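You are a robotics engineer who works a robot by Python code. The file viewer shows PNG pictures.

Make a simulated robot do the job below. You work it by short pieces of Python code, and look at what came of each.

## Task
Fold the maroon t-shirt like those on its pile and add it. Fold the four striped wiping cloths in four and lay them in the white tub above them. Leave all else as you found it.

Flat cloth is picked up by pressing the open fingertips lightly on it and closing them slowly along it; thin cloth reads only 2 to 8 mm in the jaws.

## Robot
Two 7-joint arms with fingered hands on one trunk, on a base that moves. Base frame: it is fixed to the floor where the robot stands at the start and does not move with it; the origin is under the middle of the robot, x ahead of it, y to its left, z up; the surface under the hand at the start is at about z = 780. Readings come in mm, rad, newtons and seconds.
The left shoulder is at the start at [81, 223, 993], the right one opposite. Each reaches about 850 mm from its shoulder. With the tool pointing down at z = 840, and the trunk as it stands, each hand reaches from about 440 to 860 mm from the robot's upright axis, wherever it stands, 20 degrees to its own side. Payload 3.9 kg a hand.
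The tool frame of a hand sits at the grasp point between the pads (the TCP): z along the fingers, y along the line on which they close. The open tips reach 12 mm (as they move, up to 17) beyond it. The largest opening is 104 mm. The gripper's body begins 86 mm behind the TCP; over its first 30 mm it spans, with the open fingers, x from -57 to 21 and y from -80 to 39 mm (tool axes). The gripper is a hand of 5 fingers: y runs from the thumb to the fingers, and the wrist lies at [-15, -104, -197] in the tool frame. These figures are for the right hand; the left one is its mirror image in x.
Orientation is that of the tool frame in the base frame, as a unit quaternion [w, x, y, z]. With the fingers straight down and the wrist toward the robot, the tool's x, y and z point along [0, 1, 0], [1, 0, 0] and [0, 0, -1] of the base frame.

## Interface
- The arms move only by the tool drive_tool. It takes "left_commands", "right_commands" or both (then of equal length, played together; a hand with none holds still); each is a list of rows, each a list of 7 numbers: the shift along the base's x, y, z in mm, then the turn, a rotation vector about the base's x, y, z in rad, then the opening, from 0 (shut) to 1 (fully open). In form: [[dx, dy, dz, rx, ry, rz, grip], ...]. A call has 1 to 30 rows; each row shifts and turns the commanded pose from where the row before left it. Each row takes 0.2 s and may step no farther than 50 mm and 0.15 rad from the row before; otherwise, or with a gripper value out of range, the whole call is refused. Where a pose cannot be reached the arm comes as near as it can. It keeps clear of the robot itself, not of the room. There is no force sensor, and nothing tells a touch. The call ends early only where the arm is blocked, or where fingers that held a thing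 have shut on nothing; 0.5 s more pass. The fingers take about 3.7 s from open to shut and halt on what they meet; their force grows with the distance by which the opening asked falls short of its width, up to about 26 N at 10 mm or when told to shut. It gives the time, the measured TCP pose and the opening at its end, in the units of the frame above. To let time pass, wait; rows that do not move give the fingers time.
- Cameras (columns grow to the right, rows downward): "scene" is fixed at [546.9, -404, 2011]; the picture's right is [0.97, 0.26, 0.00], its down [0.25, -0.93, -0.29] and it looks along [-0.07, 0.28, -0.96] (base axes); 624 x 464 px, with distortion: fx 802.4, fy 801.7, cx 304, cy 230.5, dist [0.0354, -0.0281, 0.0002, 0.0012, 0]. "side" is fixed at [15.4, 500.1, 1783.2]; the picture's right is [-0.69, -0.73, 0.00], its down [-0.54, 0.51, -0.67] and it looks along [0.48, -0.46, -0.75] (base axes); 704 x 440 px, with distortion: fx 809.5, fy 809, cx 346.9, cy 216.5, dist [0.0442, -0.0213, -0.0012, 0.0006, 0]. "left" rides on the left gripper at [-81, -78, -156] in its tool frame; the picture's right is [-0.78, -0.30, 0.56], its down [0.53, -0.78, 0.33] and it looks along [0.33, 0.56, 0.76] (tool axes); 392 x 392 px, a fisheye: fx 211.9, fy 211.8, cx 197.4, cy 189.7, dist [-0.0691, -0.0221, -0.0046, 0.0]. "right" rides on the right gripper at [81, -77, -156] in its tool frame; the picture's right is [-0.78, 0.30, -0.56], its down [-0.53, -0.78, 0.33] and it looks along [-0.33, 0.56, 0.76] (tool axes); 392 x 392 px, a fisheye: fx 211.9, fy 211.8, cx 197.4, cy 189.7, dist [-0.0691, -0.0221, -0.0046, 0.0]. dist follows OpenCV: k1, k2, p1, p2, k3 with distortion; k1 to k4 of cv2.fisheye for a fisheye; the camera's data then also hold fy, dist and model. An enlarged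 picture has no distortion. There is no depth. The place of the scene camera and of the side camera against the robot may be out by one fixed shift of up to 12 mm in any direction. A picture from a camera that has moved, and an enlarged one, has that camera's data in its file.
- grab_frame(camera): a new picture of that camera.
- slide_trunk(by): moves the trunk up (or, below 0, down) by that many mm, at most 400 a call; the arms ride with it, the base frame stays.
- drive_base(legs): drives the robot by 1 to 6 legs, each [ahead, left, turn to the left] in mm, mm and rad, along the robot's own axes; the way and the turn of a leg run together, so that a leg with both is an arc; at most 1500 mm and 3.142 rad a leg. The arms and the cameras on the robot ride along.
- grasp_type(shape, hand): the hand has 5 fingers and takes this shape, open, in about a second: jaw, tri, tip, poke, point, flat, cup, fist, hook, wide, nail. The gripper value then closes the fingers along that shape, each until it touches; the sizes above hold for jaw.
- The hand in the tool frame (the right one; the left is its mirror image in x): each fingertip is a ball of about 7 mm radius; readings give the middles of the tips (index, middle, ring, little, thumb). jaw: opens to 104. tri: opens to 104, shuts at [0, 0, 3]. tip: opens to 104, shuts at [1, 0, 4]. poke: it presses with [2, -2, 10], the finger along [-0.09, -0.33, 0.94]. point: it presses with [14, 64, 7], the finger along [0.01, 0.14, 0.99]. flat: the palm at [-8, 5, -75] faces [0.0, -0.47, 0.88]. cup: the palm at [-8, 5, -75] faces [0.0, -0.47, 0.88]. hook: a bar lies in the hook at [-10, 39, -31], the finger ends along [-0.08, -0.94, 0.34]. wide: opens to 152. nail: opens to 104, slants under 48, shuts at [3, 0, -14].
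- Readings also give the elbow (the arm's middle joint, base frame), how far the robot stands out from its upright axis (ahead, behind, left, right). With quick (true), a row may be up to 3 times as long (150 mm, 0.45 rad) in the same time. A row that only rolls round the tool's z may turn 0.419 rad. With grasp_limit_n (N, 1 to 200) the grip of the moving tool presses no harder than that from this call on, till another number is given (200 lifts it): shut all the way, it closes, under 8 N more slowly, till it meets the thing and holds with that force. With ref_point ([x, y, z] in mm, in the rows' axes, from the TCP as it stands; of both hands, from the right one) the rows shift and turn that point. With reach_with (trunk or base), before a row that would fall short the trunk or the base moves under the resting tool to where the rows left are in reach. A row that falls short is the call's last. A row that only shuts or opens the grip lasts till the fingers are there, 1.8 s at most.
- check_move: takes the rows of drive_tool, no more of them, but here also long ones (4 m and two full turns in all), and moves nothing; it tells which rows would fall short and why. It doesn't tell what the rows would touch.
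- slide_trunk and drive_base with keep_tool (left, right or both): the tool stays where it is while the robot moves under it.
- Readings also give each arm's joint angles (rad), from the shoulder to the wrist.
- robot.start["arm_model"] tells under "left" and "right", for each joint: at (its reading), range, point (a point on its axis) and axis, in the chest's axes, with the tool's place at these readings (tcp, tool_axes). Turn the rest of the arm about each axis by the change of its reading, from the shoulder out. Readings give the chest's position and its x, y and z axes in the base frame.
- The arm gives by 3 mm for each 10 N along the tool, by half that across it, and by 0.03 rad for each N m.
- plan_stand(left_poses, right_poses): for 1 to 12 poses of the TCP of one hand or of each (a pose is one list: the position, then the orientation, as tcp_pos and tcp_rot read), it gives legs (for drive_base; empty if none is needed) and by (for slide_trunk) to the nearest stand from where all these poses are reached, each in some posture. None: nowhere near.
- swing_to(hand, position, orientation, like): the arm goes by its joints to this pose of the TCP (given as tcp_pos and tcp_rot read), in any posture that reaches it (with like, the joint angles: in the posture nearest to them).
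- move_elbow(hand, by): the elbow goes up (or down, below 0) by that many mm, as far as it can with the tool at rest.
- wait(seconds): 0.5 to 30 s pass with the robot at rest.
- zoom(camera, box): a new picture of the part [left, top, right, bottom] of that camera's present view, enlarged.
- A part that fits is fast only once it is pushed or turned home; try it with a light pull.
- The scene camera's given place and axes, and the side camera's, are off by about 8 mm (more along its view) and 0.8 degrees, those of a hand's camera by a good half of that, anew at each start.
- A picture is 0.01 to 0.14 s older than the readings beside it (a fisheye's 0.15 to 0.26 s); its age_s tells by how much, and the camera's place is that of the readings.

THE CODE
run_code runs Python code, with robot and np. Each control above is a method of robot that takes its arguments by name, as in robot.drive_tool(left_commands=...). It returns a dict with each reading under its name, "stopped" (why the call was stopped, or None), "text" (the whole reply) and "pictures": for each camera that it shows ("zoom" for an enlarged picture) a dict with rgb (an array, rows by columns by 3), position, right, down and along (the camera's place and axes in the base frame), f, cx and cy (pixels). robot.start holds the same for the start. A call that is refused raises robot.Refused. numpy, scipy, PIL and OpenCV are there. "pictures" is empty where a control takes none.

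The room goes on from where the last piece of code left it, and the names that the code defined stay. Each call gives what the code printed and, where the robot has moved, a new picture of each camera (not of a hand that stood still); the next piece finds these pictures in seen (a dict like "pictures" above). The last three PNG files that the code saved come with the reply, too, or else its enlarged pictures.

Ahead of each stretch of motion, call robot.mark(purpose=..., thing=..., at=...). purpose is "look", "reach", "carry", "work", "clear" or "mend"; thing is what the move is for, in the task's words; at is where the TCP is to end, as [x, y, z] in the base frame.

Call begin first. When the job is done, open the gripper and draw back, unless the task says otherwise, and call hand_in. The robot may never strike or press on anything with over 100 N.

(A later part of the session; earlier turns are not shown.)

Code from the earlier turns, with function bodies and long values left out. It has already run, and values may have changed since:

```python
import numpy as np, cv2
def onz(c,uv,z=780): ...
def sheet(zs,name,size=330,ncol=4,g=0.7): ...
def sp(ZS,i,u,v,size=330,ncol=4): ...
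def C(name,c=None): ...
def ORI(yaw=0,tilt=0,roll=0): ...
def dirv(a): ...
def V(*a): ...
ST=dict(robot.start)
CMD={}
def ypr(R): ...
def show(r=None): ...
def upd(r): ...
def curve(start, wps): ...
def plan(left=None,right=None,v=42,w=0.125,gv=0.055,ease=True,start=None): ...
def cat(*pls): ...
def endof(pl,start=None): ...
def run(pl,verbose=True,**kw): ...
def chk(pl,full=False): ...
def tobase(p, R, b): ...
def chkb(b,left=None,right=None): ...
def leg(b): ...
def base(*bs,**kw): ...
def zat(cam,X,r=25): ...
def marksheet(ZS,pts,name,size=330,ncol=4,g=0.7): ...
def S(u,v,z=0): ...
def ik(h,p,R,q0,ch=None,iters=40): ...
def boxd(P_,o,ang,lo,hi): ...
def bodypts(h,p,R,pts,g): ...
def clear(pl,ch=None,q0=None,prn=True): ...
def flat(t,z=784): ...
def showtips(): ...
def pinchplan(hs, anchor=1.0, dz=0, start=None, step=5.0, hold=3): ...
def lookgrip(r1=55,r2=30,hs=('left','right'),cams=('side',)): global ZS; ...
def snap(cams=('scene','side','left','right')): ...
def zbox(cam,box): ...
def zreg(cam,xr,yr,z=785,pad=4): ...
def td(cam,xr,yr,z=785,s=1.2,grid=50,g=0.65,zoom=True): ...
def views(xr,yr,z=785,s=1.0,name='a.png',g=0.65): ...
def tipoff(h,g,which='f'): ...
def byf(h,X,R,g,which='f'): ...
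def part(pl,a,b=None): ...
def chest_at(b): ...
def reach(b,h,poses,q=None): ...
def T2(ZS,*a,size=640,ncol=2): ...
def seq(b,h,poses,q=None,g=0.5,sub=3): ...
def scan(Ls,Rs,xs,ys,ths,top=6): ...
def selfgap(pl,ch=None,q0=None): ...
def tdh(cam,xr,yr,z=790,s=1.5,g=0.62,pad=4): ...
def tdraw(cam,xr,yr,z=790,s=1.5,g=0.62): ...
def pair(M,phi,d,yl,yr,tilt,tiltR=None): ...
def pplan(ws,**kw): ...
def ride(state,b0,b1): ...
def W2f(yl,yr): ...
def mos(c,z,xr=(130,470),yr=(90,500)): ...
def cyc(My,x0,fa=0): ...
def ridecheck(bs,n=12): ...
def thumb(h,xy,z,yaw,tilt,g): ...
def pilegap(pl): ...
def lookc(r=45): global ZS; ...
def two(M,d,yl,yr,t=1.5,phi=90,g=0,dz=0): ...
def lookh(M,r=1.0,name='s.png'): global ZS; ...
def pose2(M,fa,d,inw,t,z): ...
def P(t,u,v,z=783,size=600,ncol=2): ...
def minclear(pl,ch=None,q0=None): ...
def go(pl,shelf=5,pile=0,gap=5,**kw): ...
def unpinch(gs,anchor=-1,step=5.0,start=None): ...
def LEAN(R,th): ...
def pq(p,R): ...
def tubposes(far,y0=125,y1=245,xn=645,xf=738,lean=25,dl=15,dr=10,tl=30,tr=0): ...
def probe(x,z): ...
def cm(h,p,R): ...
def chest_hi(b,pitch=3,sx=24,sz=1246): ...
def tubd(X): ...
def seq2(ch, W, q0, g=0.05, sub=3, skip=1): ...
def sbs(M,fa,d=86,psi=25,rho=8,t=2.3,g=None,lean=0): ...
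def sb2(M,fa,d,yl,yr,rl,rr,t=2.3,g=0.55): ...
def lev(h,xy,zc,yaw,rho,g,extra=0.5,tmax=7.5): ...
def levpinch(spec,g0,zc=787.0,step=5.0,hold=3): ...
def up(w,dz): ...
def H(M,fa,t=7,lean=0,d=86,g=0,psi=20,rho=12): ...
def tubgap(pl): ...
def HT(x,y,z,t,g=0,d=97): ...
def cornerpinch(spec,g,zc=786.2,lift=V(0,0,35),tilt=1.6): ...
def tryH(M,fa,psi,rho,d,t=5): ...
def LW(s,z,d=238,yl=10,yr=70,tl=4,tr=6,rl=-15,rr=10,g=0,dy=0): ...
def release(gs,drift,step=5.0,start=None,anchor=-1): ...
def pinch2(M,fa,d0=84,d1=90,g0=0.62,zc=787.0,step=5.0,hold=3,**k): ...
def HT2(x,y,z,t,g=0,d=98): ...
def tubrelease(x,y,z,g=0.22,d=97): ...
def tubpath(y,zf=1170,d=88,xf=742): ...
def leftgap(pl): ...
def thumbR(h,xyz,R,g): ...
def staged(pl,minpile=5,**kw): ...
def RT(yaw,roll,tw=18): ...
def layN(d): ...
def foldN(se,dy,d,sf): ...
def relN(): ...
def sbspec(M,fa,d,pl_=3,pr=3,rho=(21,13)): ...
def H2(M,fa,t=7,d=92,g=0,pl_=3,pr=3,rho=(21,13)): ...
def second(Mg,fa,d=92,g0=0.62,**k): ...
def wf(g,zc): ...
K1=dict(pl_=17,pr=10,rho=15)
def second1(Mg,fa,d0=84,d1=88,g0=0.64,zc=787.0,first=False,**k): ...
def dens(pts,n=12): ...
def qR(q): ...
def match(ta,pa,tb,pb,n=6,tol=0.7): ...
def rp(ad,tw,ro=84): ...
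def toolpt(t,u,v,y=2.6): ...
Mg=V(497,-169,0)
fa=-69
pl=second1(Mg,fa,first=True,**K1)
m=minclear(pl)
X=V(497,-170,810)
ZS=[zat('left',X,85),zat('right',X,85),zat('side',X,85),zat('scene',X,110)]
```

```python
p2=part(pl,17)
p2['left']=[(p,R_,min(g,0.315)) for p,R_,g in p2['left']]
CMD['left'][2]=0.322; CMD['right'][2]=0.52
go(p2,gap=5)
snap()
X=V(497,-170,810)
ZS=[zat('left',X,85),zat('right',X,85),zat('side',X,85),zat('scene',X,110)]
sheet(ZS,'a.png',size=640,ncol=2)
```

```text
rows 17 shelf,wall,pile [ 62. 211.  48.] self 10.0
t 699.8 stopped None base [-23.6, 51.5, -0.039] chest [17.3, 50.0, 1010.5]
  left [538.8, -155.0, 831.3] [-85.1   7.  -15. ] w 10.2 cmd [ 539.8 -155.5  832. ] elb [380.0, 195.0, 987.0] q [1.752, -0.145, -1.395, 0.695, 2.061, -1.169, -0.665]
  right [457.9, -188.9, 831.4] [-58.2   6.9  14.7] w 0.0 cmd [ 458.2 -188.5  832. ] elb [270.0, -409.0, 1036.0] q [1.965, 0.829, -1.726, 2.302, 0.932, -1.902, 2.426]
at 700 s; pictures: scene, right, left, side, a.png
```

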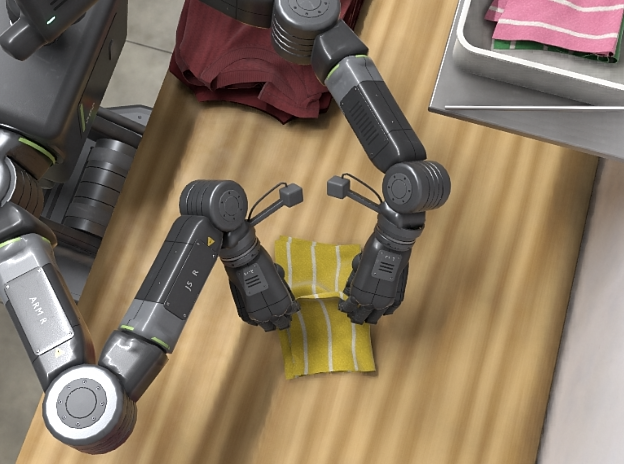

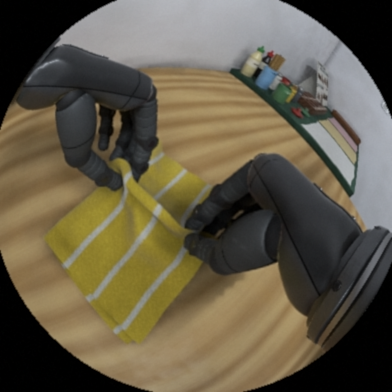

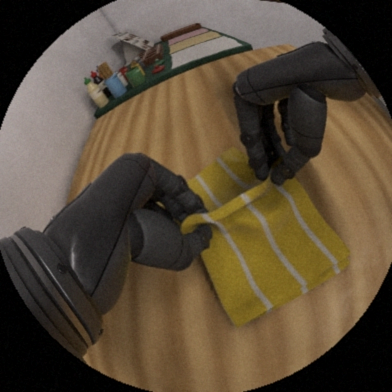

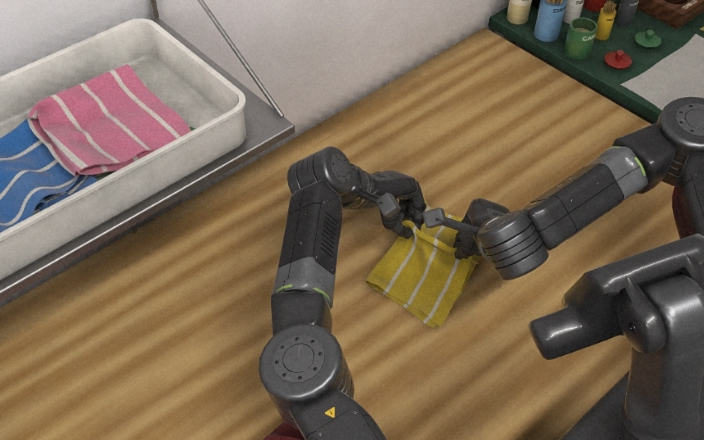

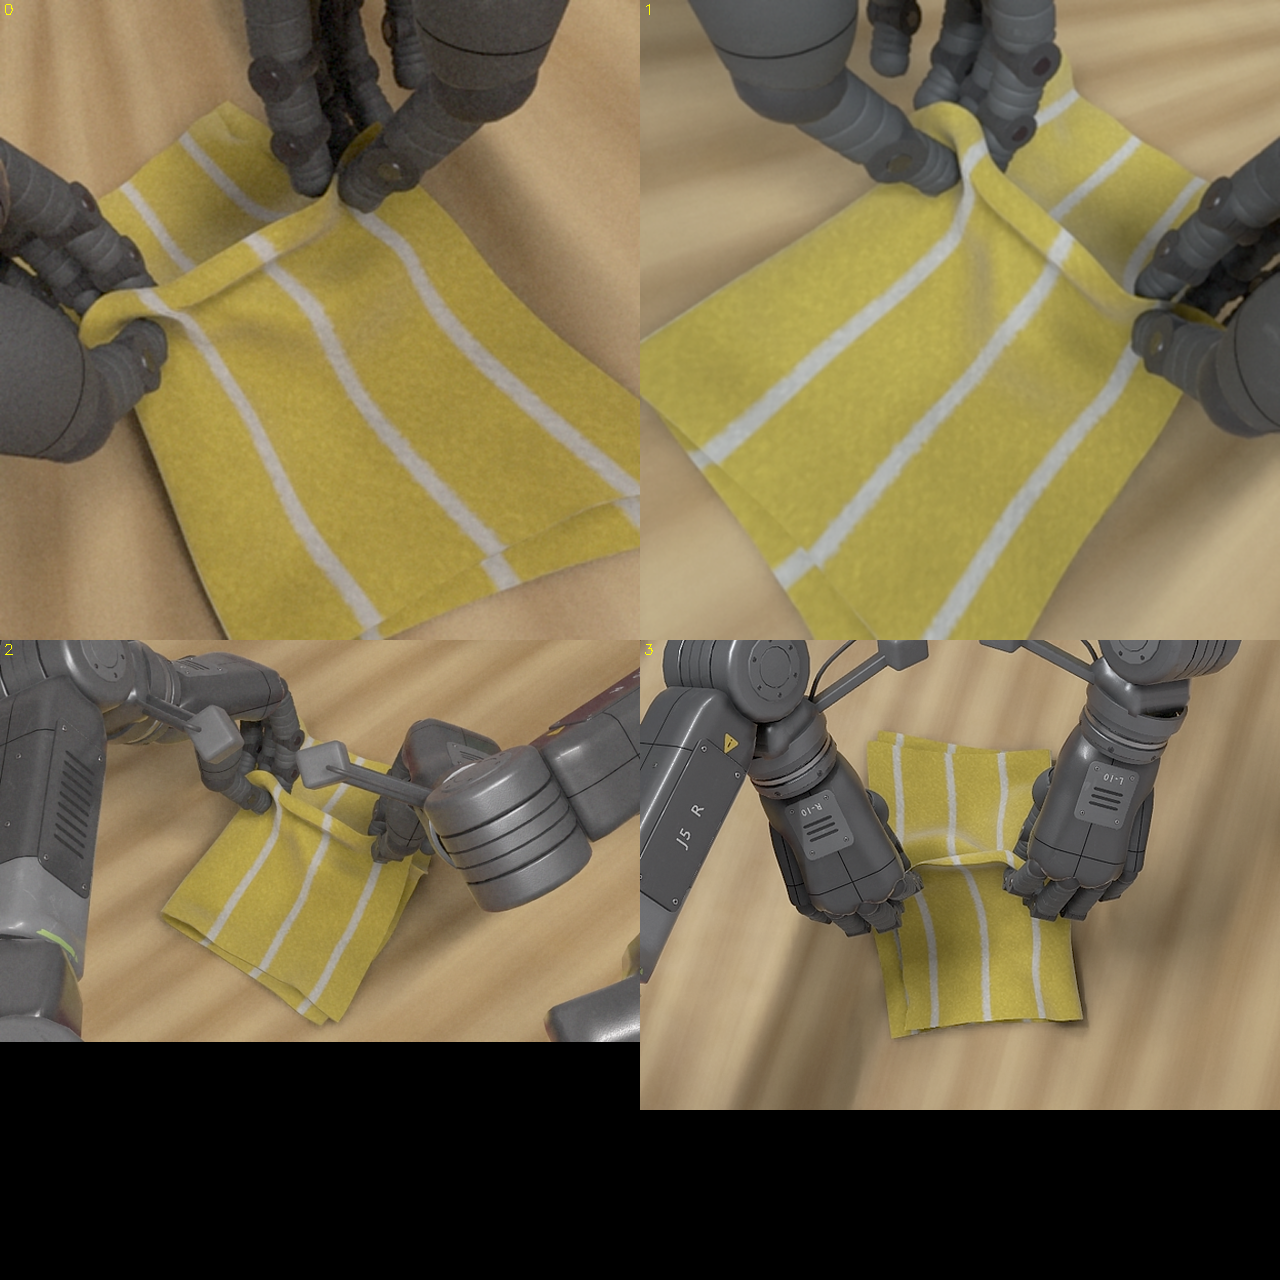

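```python
X=V(450,-192,822)
ZS=[zat('left',X,22),zat('right',X,36),zat('side',X,28),zat('scene',X,40)]
sheet(ZS,'a.png',size=700,ncol=2); print(ST['right_fingertips'],ST['left_fingertips'])
```

```text
[[5.1, 4.4, 3.8], [-11.9, 3.8, 4.0], [-28.3, 4.2, 0.0], [-42.6, 2.3, -12.9], [1.0, -10.1, 3.6]] [[-6.2, 12.1, 3.2], [10.9, 11.9, 2.7], [27.1, 12.8, 0.2], [42.1, 8.2, -12.2], [-1.5, -3.5, -0.3]]
at 700 s; pictures: a.png
```

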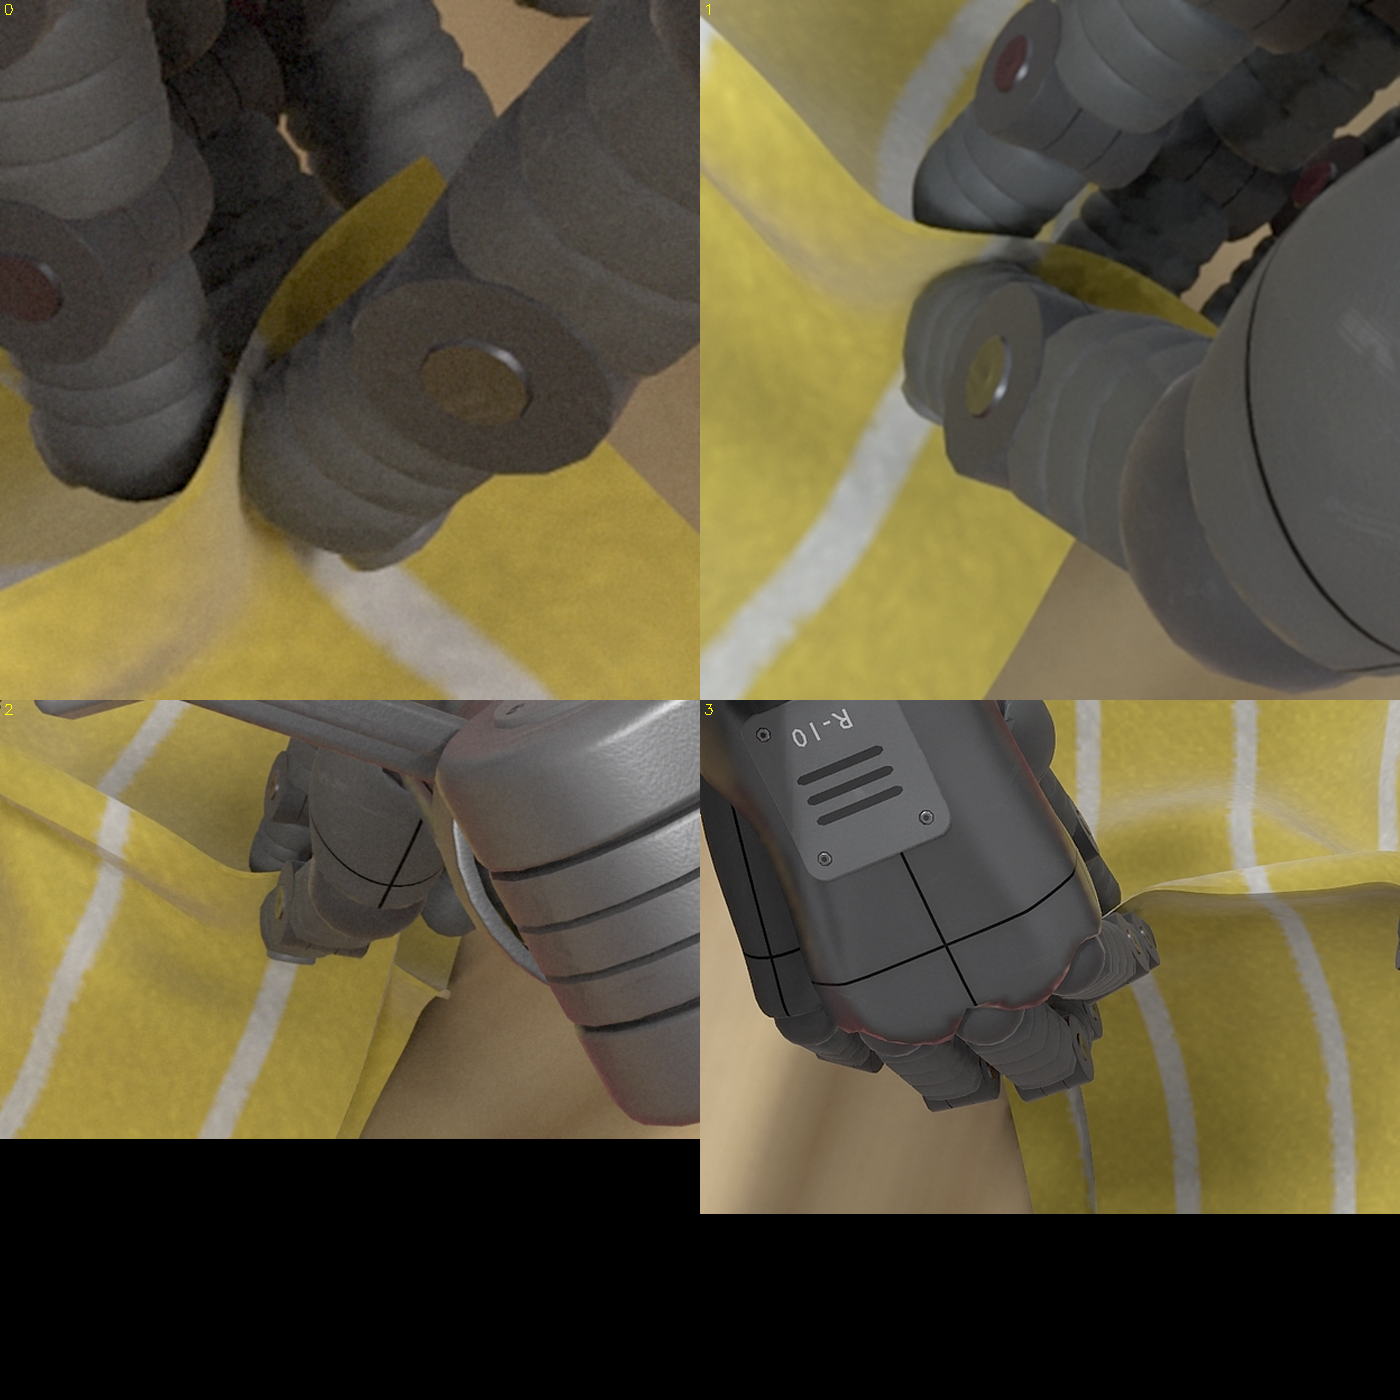

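```python
pR=np.array(ST['right_tcp_pos']); RR_=qR(ST['right_tcp_rot'])
def onplane(t,u,v,p0,nrm,size=700,ncol=2):
    z,uv=sp(ZS,t,u,v,size,ncol); c=C(z['cam'],z)
    A=onz(c,uv,780.); B=onz(c,uv,850.); s=((p0-A)@nrm)/((B-A)@nrm); return (A+s*(B-A)).round(1)
for nrm,nm in((dirv(-69),'strip'),(RR_[:,1],'tool y')):
    for off in(-3,3):
        print(nm,off,[onplane(2,u,v,pR+nrm*off,nrm).tolist() for u,v in[(448,993),(395,965),(270,873)]])
print('top hem crest',T2(ZS,(0,430,155),(1,1225,335),size=700), 'stripe1 crest',T2(ZS,(0,250,352),(1,1015,243),size=700))
print('stripe2 crest',T2(ZS,(2,122,805),(3,1258,885),size=700))
z1=zat('side',V(432,-200,810),14); sheet([z1],'a.png',size=900,ncol=1)
```

```text
strip -3 [[429.6, -196.6, 815.2], [440.1, -192.5, 818.0], [465.9, -182.6, 832.1]]
strip 3 [[432.7, -201.8, 807.9], [443.4, -197.7, 810.7], [469.4, -187.7, 825.0]]
tool y -3 [[434.0, -203.9, 804.9], [443.2, -197.4, 811.2], [464.6, -180.7, 834.9]]
tool y 3 [[437.7, -210.0, 796.4], [446.9, -203.3, 802.8], [468.6, -186.5, 826.6]]
top hem crest (array([ 437.7, -202.6,  829.9]), [1.0, 1.0]) stripe1 crest (array([ 457.8, -186.9,  834.7]), [0.6, 0.6])
stripe2 crest (array([ 492.7, -167.5,  842.6]), [0.2, 0.2])
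at 700 s; pictures: a.png
```

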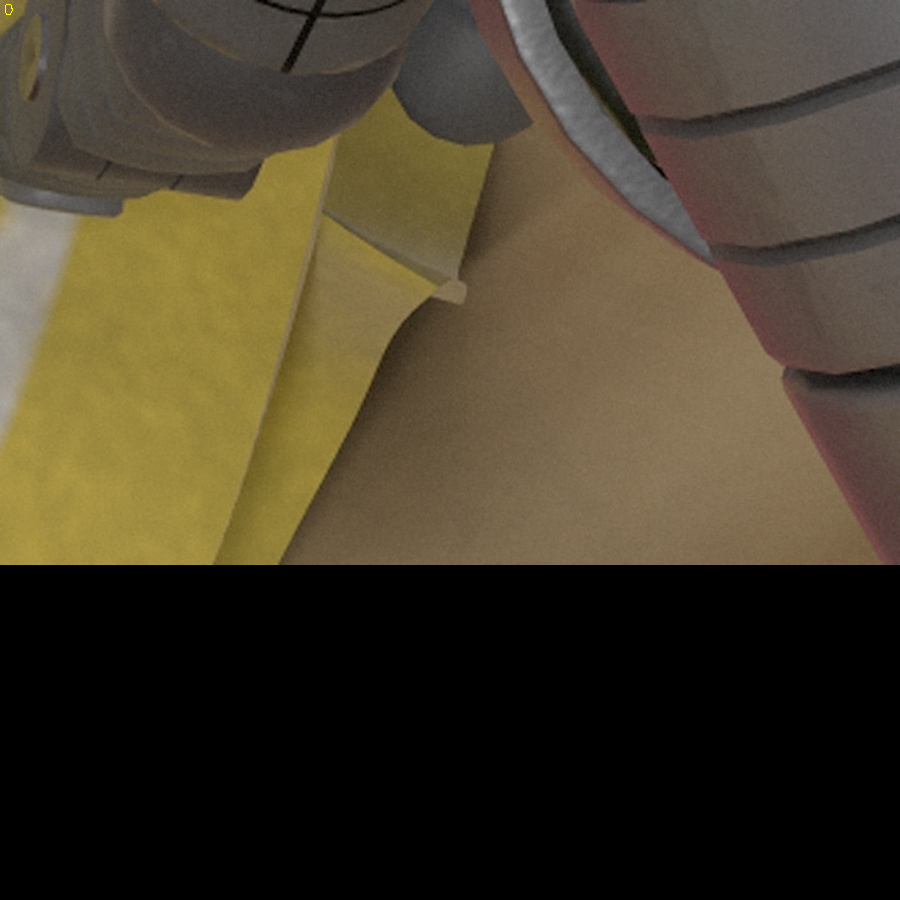

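```python
robot.mark(purpose='mend',thing='yellow striped wiping cloth',at=[457,-189,805])
xy=V(457,-189.3,0)
rows=[]
gs=[0.06,0.12,0.18,0.24,0.30,0.34,0.34,0.34]; zs=[827,826,824,820,814,808,803,800.5]
for g,zc in zip(gs,zs): rows.append(lev('right',xy,zc,-60,15,g))
for g in np.linspace(0.34,0,9)[1:]: rows.append(lev('right',xy,800.5,-60,15,g))
rows+=[rows[-1]]*3
rows+=[(V(457.5,-189,zz),ORI(-59,7,15),0) for zz in(810,816,820)]
pl={'right':rows}
print([(r_[0][2].round(1),ypr(r_[1])[1]) for r_ in rows])
go(pl,gap=5)
snap()
X=V(450,-192,818)
ZS=[zat('left',V(480,-180,815),50),zat('right',V(480,-180,815),70),zat('side',V(480,-180,810),70),zat('scene',V(495,-170,810),100)]
sheet(ZS,'a.png',size=700,ncol=2); print(ST['right_fingertips'])
```

```text
[(np.float64(831.8), np.float64(7.5)), (np.float64(830.8), np.float64(7.5)), (np.float64(828.8), np.float64(7.2)), (np.float64(824.8), np.float64(6.1)), (np.float64(818.8), np.float64(5.3)), (np.float64(812.8), np.float64(4.8)), (np.float64(807.8), np.float64(4.8)), (np.float64(805.3), np.float64(4.8)), (np.float64(805.3), np.float64(5.3)), (np.float64(805.3), np.float64(5.9)), (np.float64(805.3), np.float64(6.5)), (np.float64(805.3), np.float64(7.4)), (np.float64(805.3), np.float64(7.5)), (np.float64(805.3), np.float64(7.5)), (np.float64(805.3), np.float64(7.5)), (np.float64(805.3), np.float64(7.5)), (np.float64(805.3), np.float64(7.5)), (np.float64(805.3), np.float64(7.5)), (np.float64(805.3), np.float64(7.5)), (np.float64(810.0), np.float64(7.0)), (np.float64(816.0), np.float64(7.0)), (np.float64(820.0), np.float64(7.0))]
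rows 22 shelf,wall,pile [195. 382. 194.] self 15.0
t 705.0 stopped None base [-23.6, 51.5, -0.039] chest [17.7, 50.0, 1009.6]
  left [539.1, -154.9, 831.1] [-85.1   7.  -15. ] w 9.9 cmd [ 539.8 -155.5  832. ] elb [380.0, 196.0, 987.0] q [1.754, -0.143, -1.395, 0.698, 2.061, -1.169, -0.663]
  right [457.8, -189.8, 818.6] [-58.9   7.   14.9] w 5.3 cmd [ 457.5 -189.   820. ] elb [272.0, -407.0, 1039.0] q [1.988, 0.819, -1.798, 2.3, 0.922, -1.873, 2.478]
[[6.5, 9.4, 3.9], [-11.6, 8.3, 3.0], [-28.3, 4.2, 0.0], [-42.6, 5.7, -12.3], [1.8, -6.2, 1.0]]
at 705 s; pictures: scene, right, side, a.png
```

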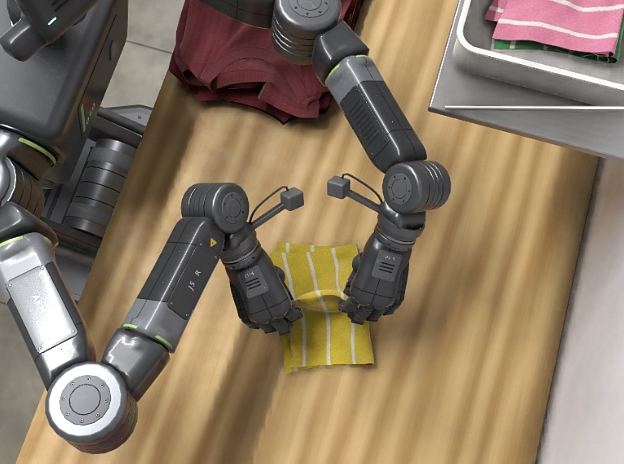

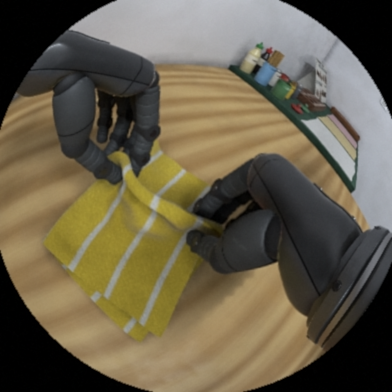

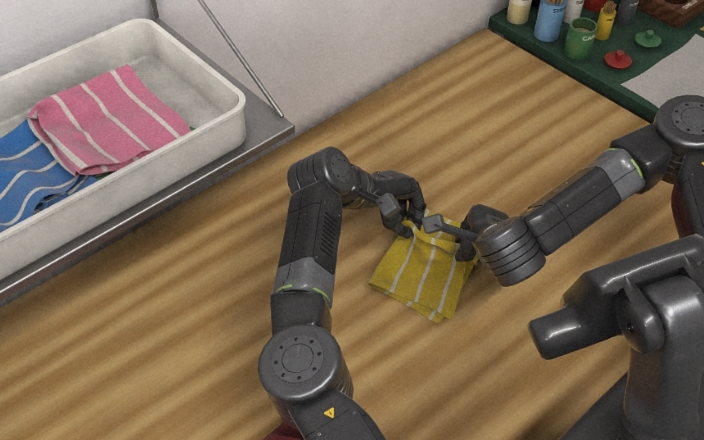

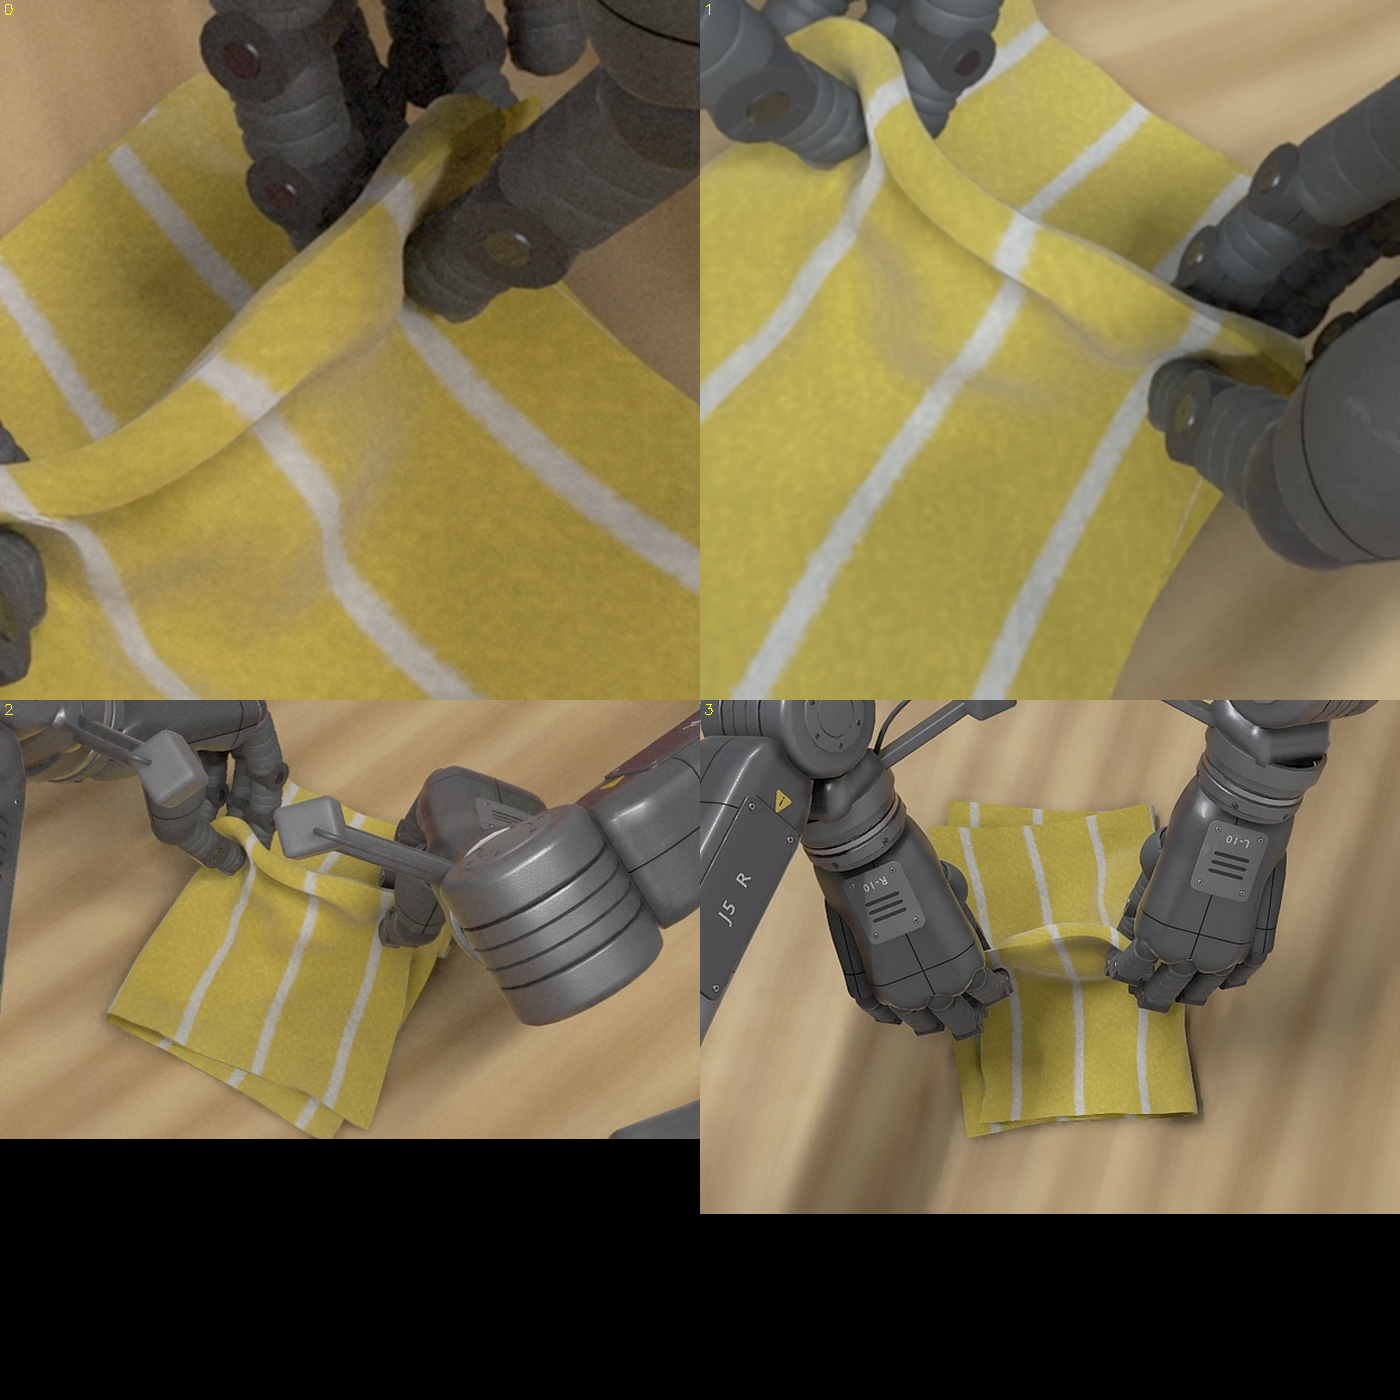

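```python
show()
ZS=[zat('side',V(436,-198,812),16),zat('left',V(445,-195,825),18),zat('right',V(440,-197,815),40),zat('scene',V(440,-197,810),45)]
sheet(ZS,'a.png',size=700,ncol=2)
```

```text
t 705.0 stopped None base [-23.6, 51.5, -0.039] chest [17.7, 50.0, 1009.6]
  left [539.1, -154.9, 831.1] [-85.1   7.  -15. ] w 9.9 cmd [ 539.8 -155.5  832. ] elb [380.0, 196.0, 987.0] q [1.754, -0.143, -1.395, 0.698, 2.061, -1.169, -0.663]
  right [457.8, -189.8, 818.6] [-58.9   7.   14.9] w 5.3 cmd [ 457.5 -189.   820. ] elb [272.0, -407.0, 1039.0] q [1.988, 0.819, -1.798, 2.3, 0.922, -1.873, 2.478]
at 705 s; pictures: a.png
```

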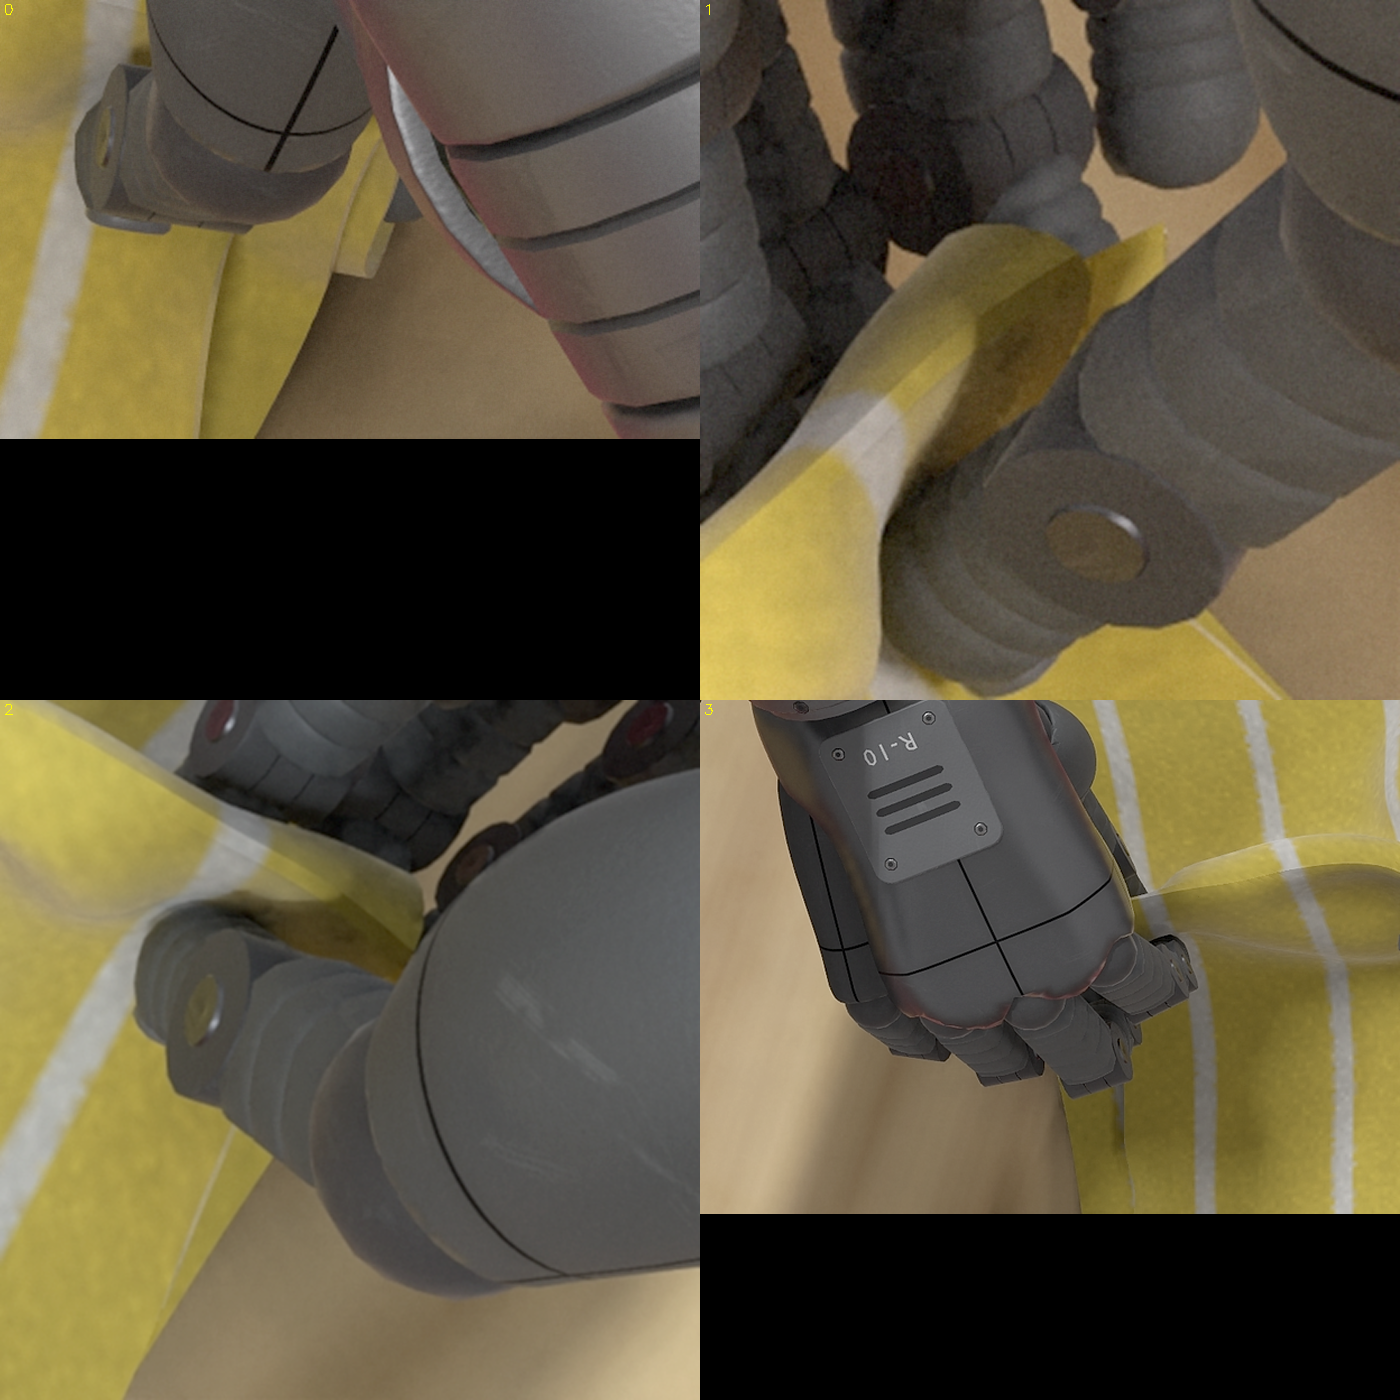

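```python
pR=np.array(ST['right_tcp_pos']); RR_=qR(ST['right_tcp_rot'])
for off in(-3,1,5):
    print(off,[onplane(1,u,v,pR+RR_[:,1]*off,RR_[:,1]).tolist() for u,v in[(1165,228),(1090,258),(1000,226),(850,410)]])
for zz in(783,790,800,810):
    z,uv=sp(ZS,0,372,276,700,2); print(zz,onz(C(z['cam'],z),uv,zz).round(1))
print(pR,(pR+np.array(ST['right_fingertips'])@RR_.T).round(1).tolist())
views((380,620),(-290,-50),z=785,s=3.2,name='a.png')
```

```text
-3 [[432.5, -200.2, 828.3], [440.7, -194.1, 835.5], [449.7, -186.4, 851.5], [463.8, -178.2, 849.2]]
1 [[428.7, -208.6, 818.2], [437.4, -202.2, 825.9], [447.0, -194.0, 842.8], [462.0, -185.3, 840.4]]
5 [[424.9, -217.1, 808.0], [434.2, -210.3, 816.2], [444.3, -201.6, 834.1], [460.1, -192.4, 831.5]]
783 [ 443.3 -214.5  783. ]
790 [ 440.3 -209.5  790. ]
800 [ 436.  -202.5  800. ]
810 [ 431.7 -195.4  810. ]
[ 457.8 -189.8  818.6] [[469.0, -194.2, 817.7], [453.5, -202.9, 813.8], [437.0, -208.3, 811.9], [422.7, -217.5, 820.2], [456.4, -183.6, 817.3]]
at 705 s; pictures: a.png
```

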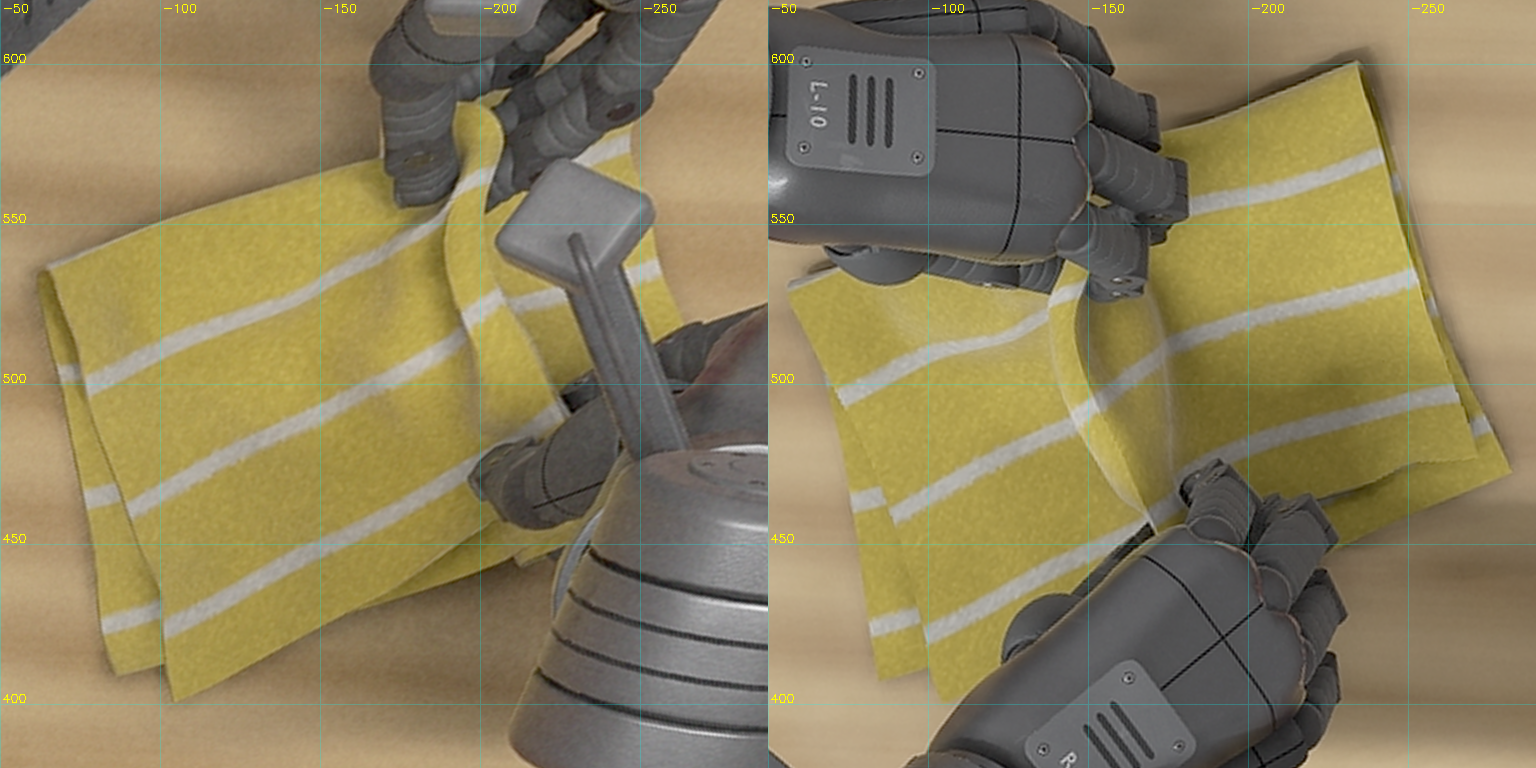

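```python
def lowR(w,dz=10,dx=0): return (w[0],(w[1][0]-V(dx,0,dz),w[1][1],w[1][2]))
ws=[H2((494,-180,885),-60,d=88,**K1),H2((472,-168,952),-39,d=88,**K1),H2((447,-82,1005),-15,d=88,**K1),H2((440,25,1040),-2,d=88,**K1)]
ws=[lowR(w) for w in ws]
pl=pplan(ws,v=28,w=0.09)
robot.mark(purpose='work',thing='yellow striped wiping cloth',at=[440,25,1040])
go(pl,shelf=12)
snap()
X=V(440,25,975)
ZS=[zat('left',X,66),zat('right',X,70),zat('side',X,75),zat('scene',X,70)]
sheet(ZS,'a.png',size=640,ncol=2)
```

```text
rows 16 shelf,wall,pile [  2. 218.  81.] self 15.0
NOT RUN: clearance {'left': array([3, 0, 0]), 'right': array([15,  2, 15])}
at 705 s; pictures: scene, side, a.png
```

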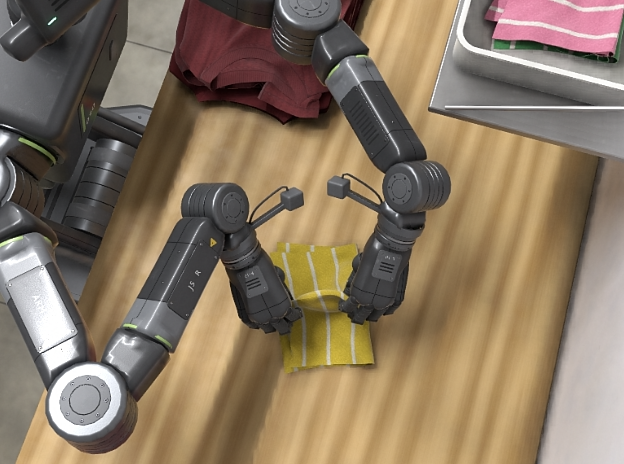

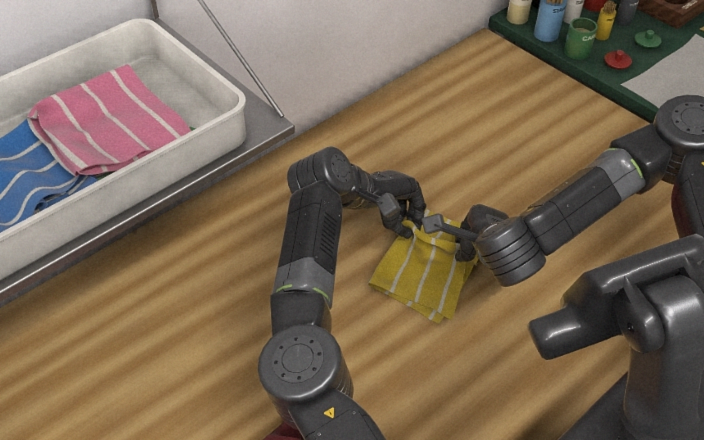

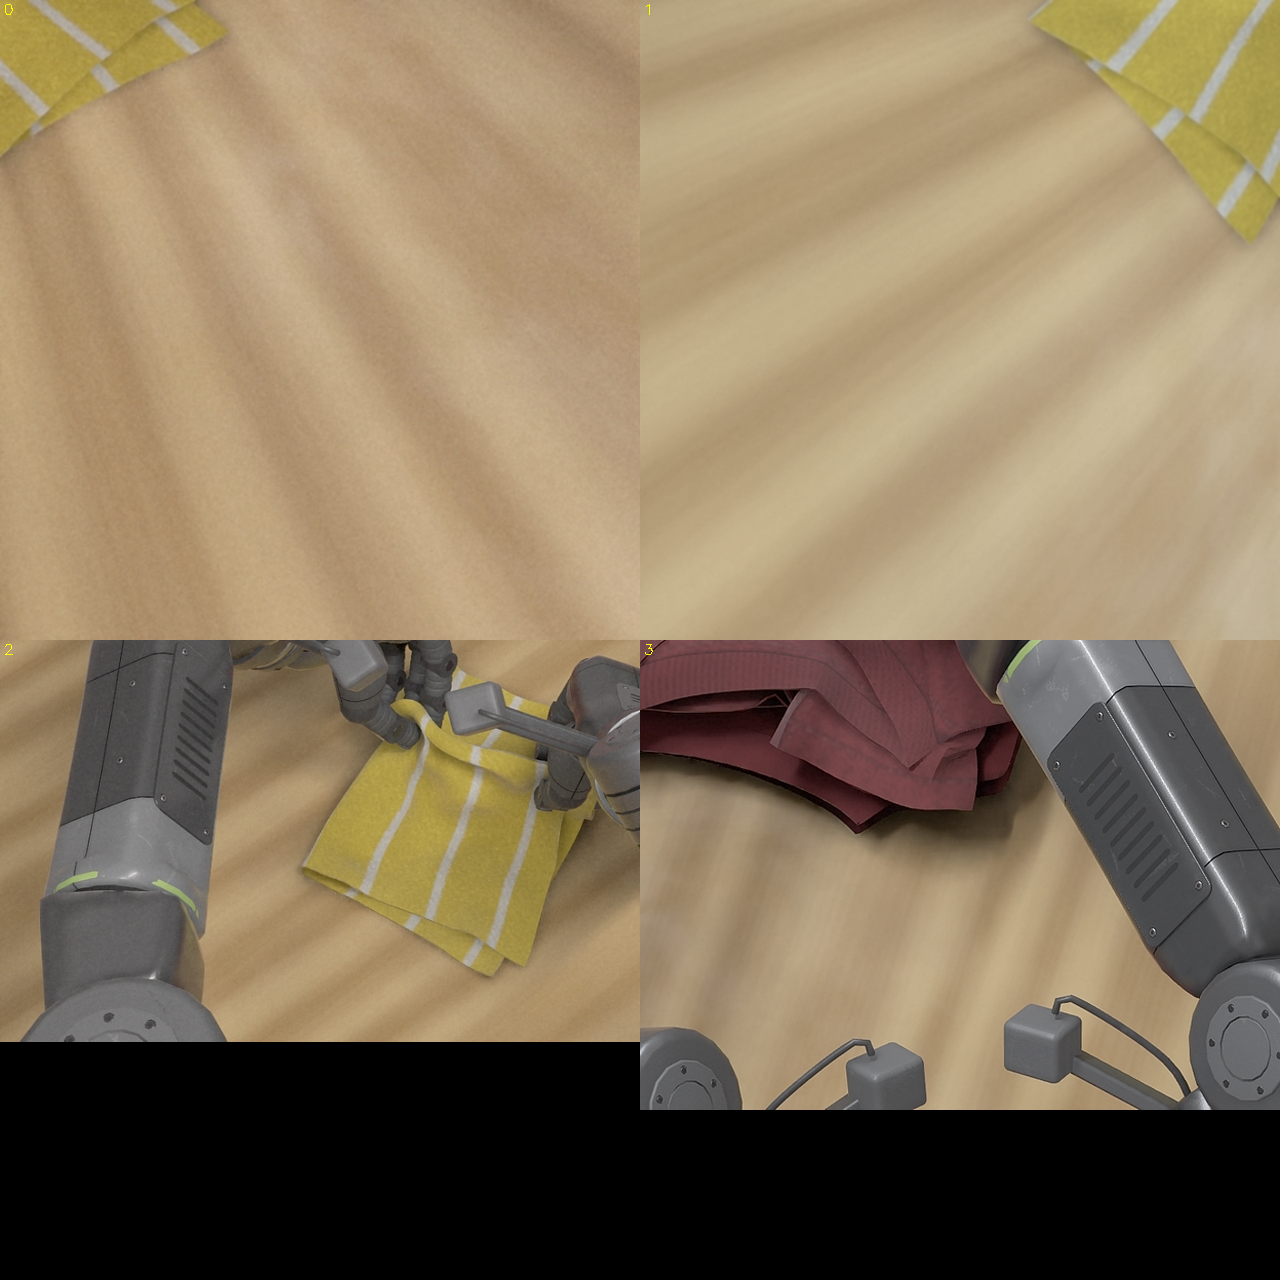

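```python
cands={'a':[((486,-188,878),-57),((466,-176,950),-35),((446,-84,1005),-14),((440,25,1040),-2)],
'b':[((482,-190,875),-55),((462,-180,945),-33),((445,-88,1003),-13),((440,25,1040),-2)],
'c':[((488,-196,878),-59),((466,-190,948),-37),((445,-92,1003),-14),((440,25,1040),-2)]}
PL={}
for k,c in cands.items():
    ws=[lowR(H2(p,f,d=88,**K1)) for p,f in c]; PL[k]=pplan(ws,v=28,w=0.09)
    m=minclear(PL[k]); print(k,m['left'][:,0].round(),selfgap(PL[k]).min(),chk(PL[k])[:60].replace('\n',' '))
```

```text
a [53. 37. 26. 21. 24. 35. 51. 69. 89. 92. 80. 78. 82. 88. 94. 96.] 14.0 every row is in reach left fingertips at the last pose, as n
b [ 55.  43.  34.  30.  32.  40.  52.  68.  84. 102.  92.  82.  81.  85.  89.  94.  96.] 14.0 every row is in reach left fingertips at the last pose, as n
c [ 53.  39.  28.  23.  25.  35.  49.  65.  82. 100.  90.  81.  80.  85.  90.  94.  96.] 16.0 every row is in reach left fingertips at the last pose, as n
at 705 s; pictures: scene, side
```

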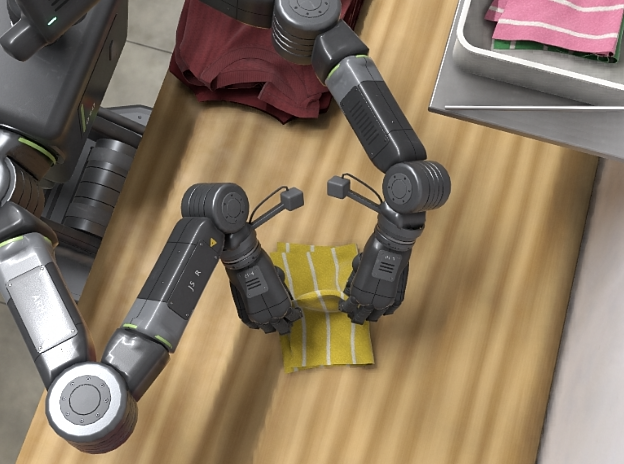

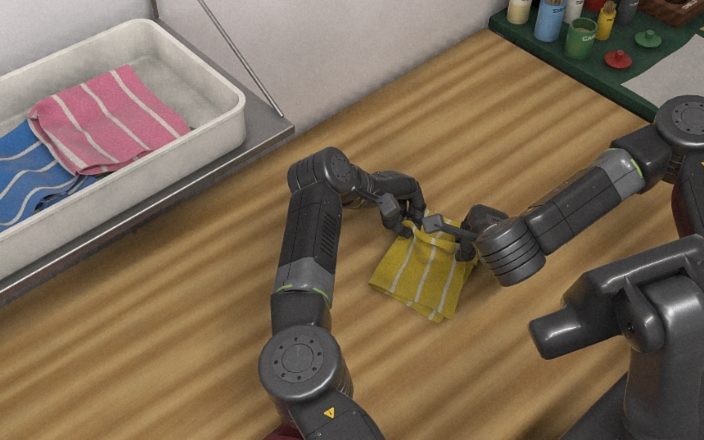

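```python
go(PL['b'],shelf=15)
snap()
X=V(440,25,975)
ZS=[zat('left',X,66),zat('right',X,70),zat('side',X,75),zat('scene',X,70)]
sheet(ZS,'a.png',size=640,ncol=2)
```

```text
rows 17 shelf,wall,pile [ 30. 221.  77.] self 14.0
t 709.5 stopped None base [-23.6, 51.5, -0.039] chest [16.2, 51.6, 1010.7]
  left [441.0, 70.3, 1038.9] [-19.2   7.  -15. ] w 9.9 cmd [ 441.5   69.  1040. ] elb [262.0, 464.0, 1178.0] q [2.553, 0.709, -1.695, 2.042, 1.651, -1.068, 1.232]
  right [438.4, -18.8, 1029.4] [ 8.   7.  14.9] w 5.3 cmd [ 438.5  -19.  1030. ] elb [252.0, -388.0, 1138.0] q [2.365, 0.749, -1.478, 2.103, 1.504, -1.288, 1.363]
at 710 s; pictures: scene, right, left, side, a.png
```

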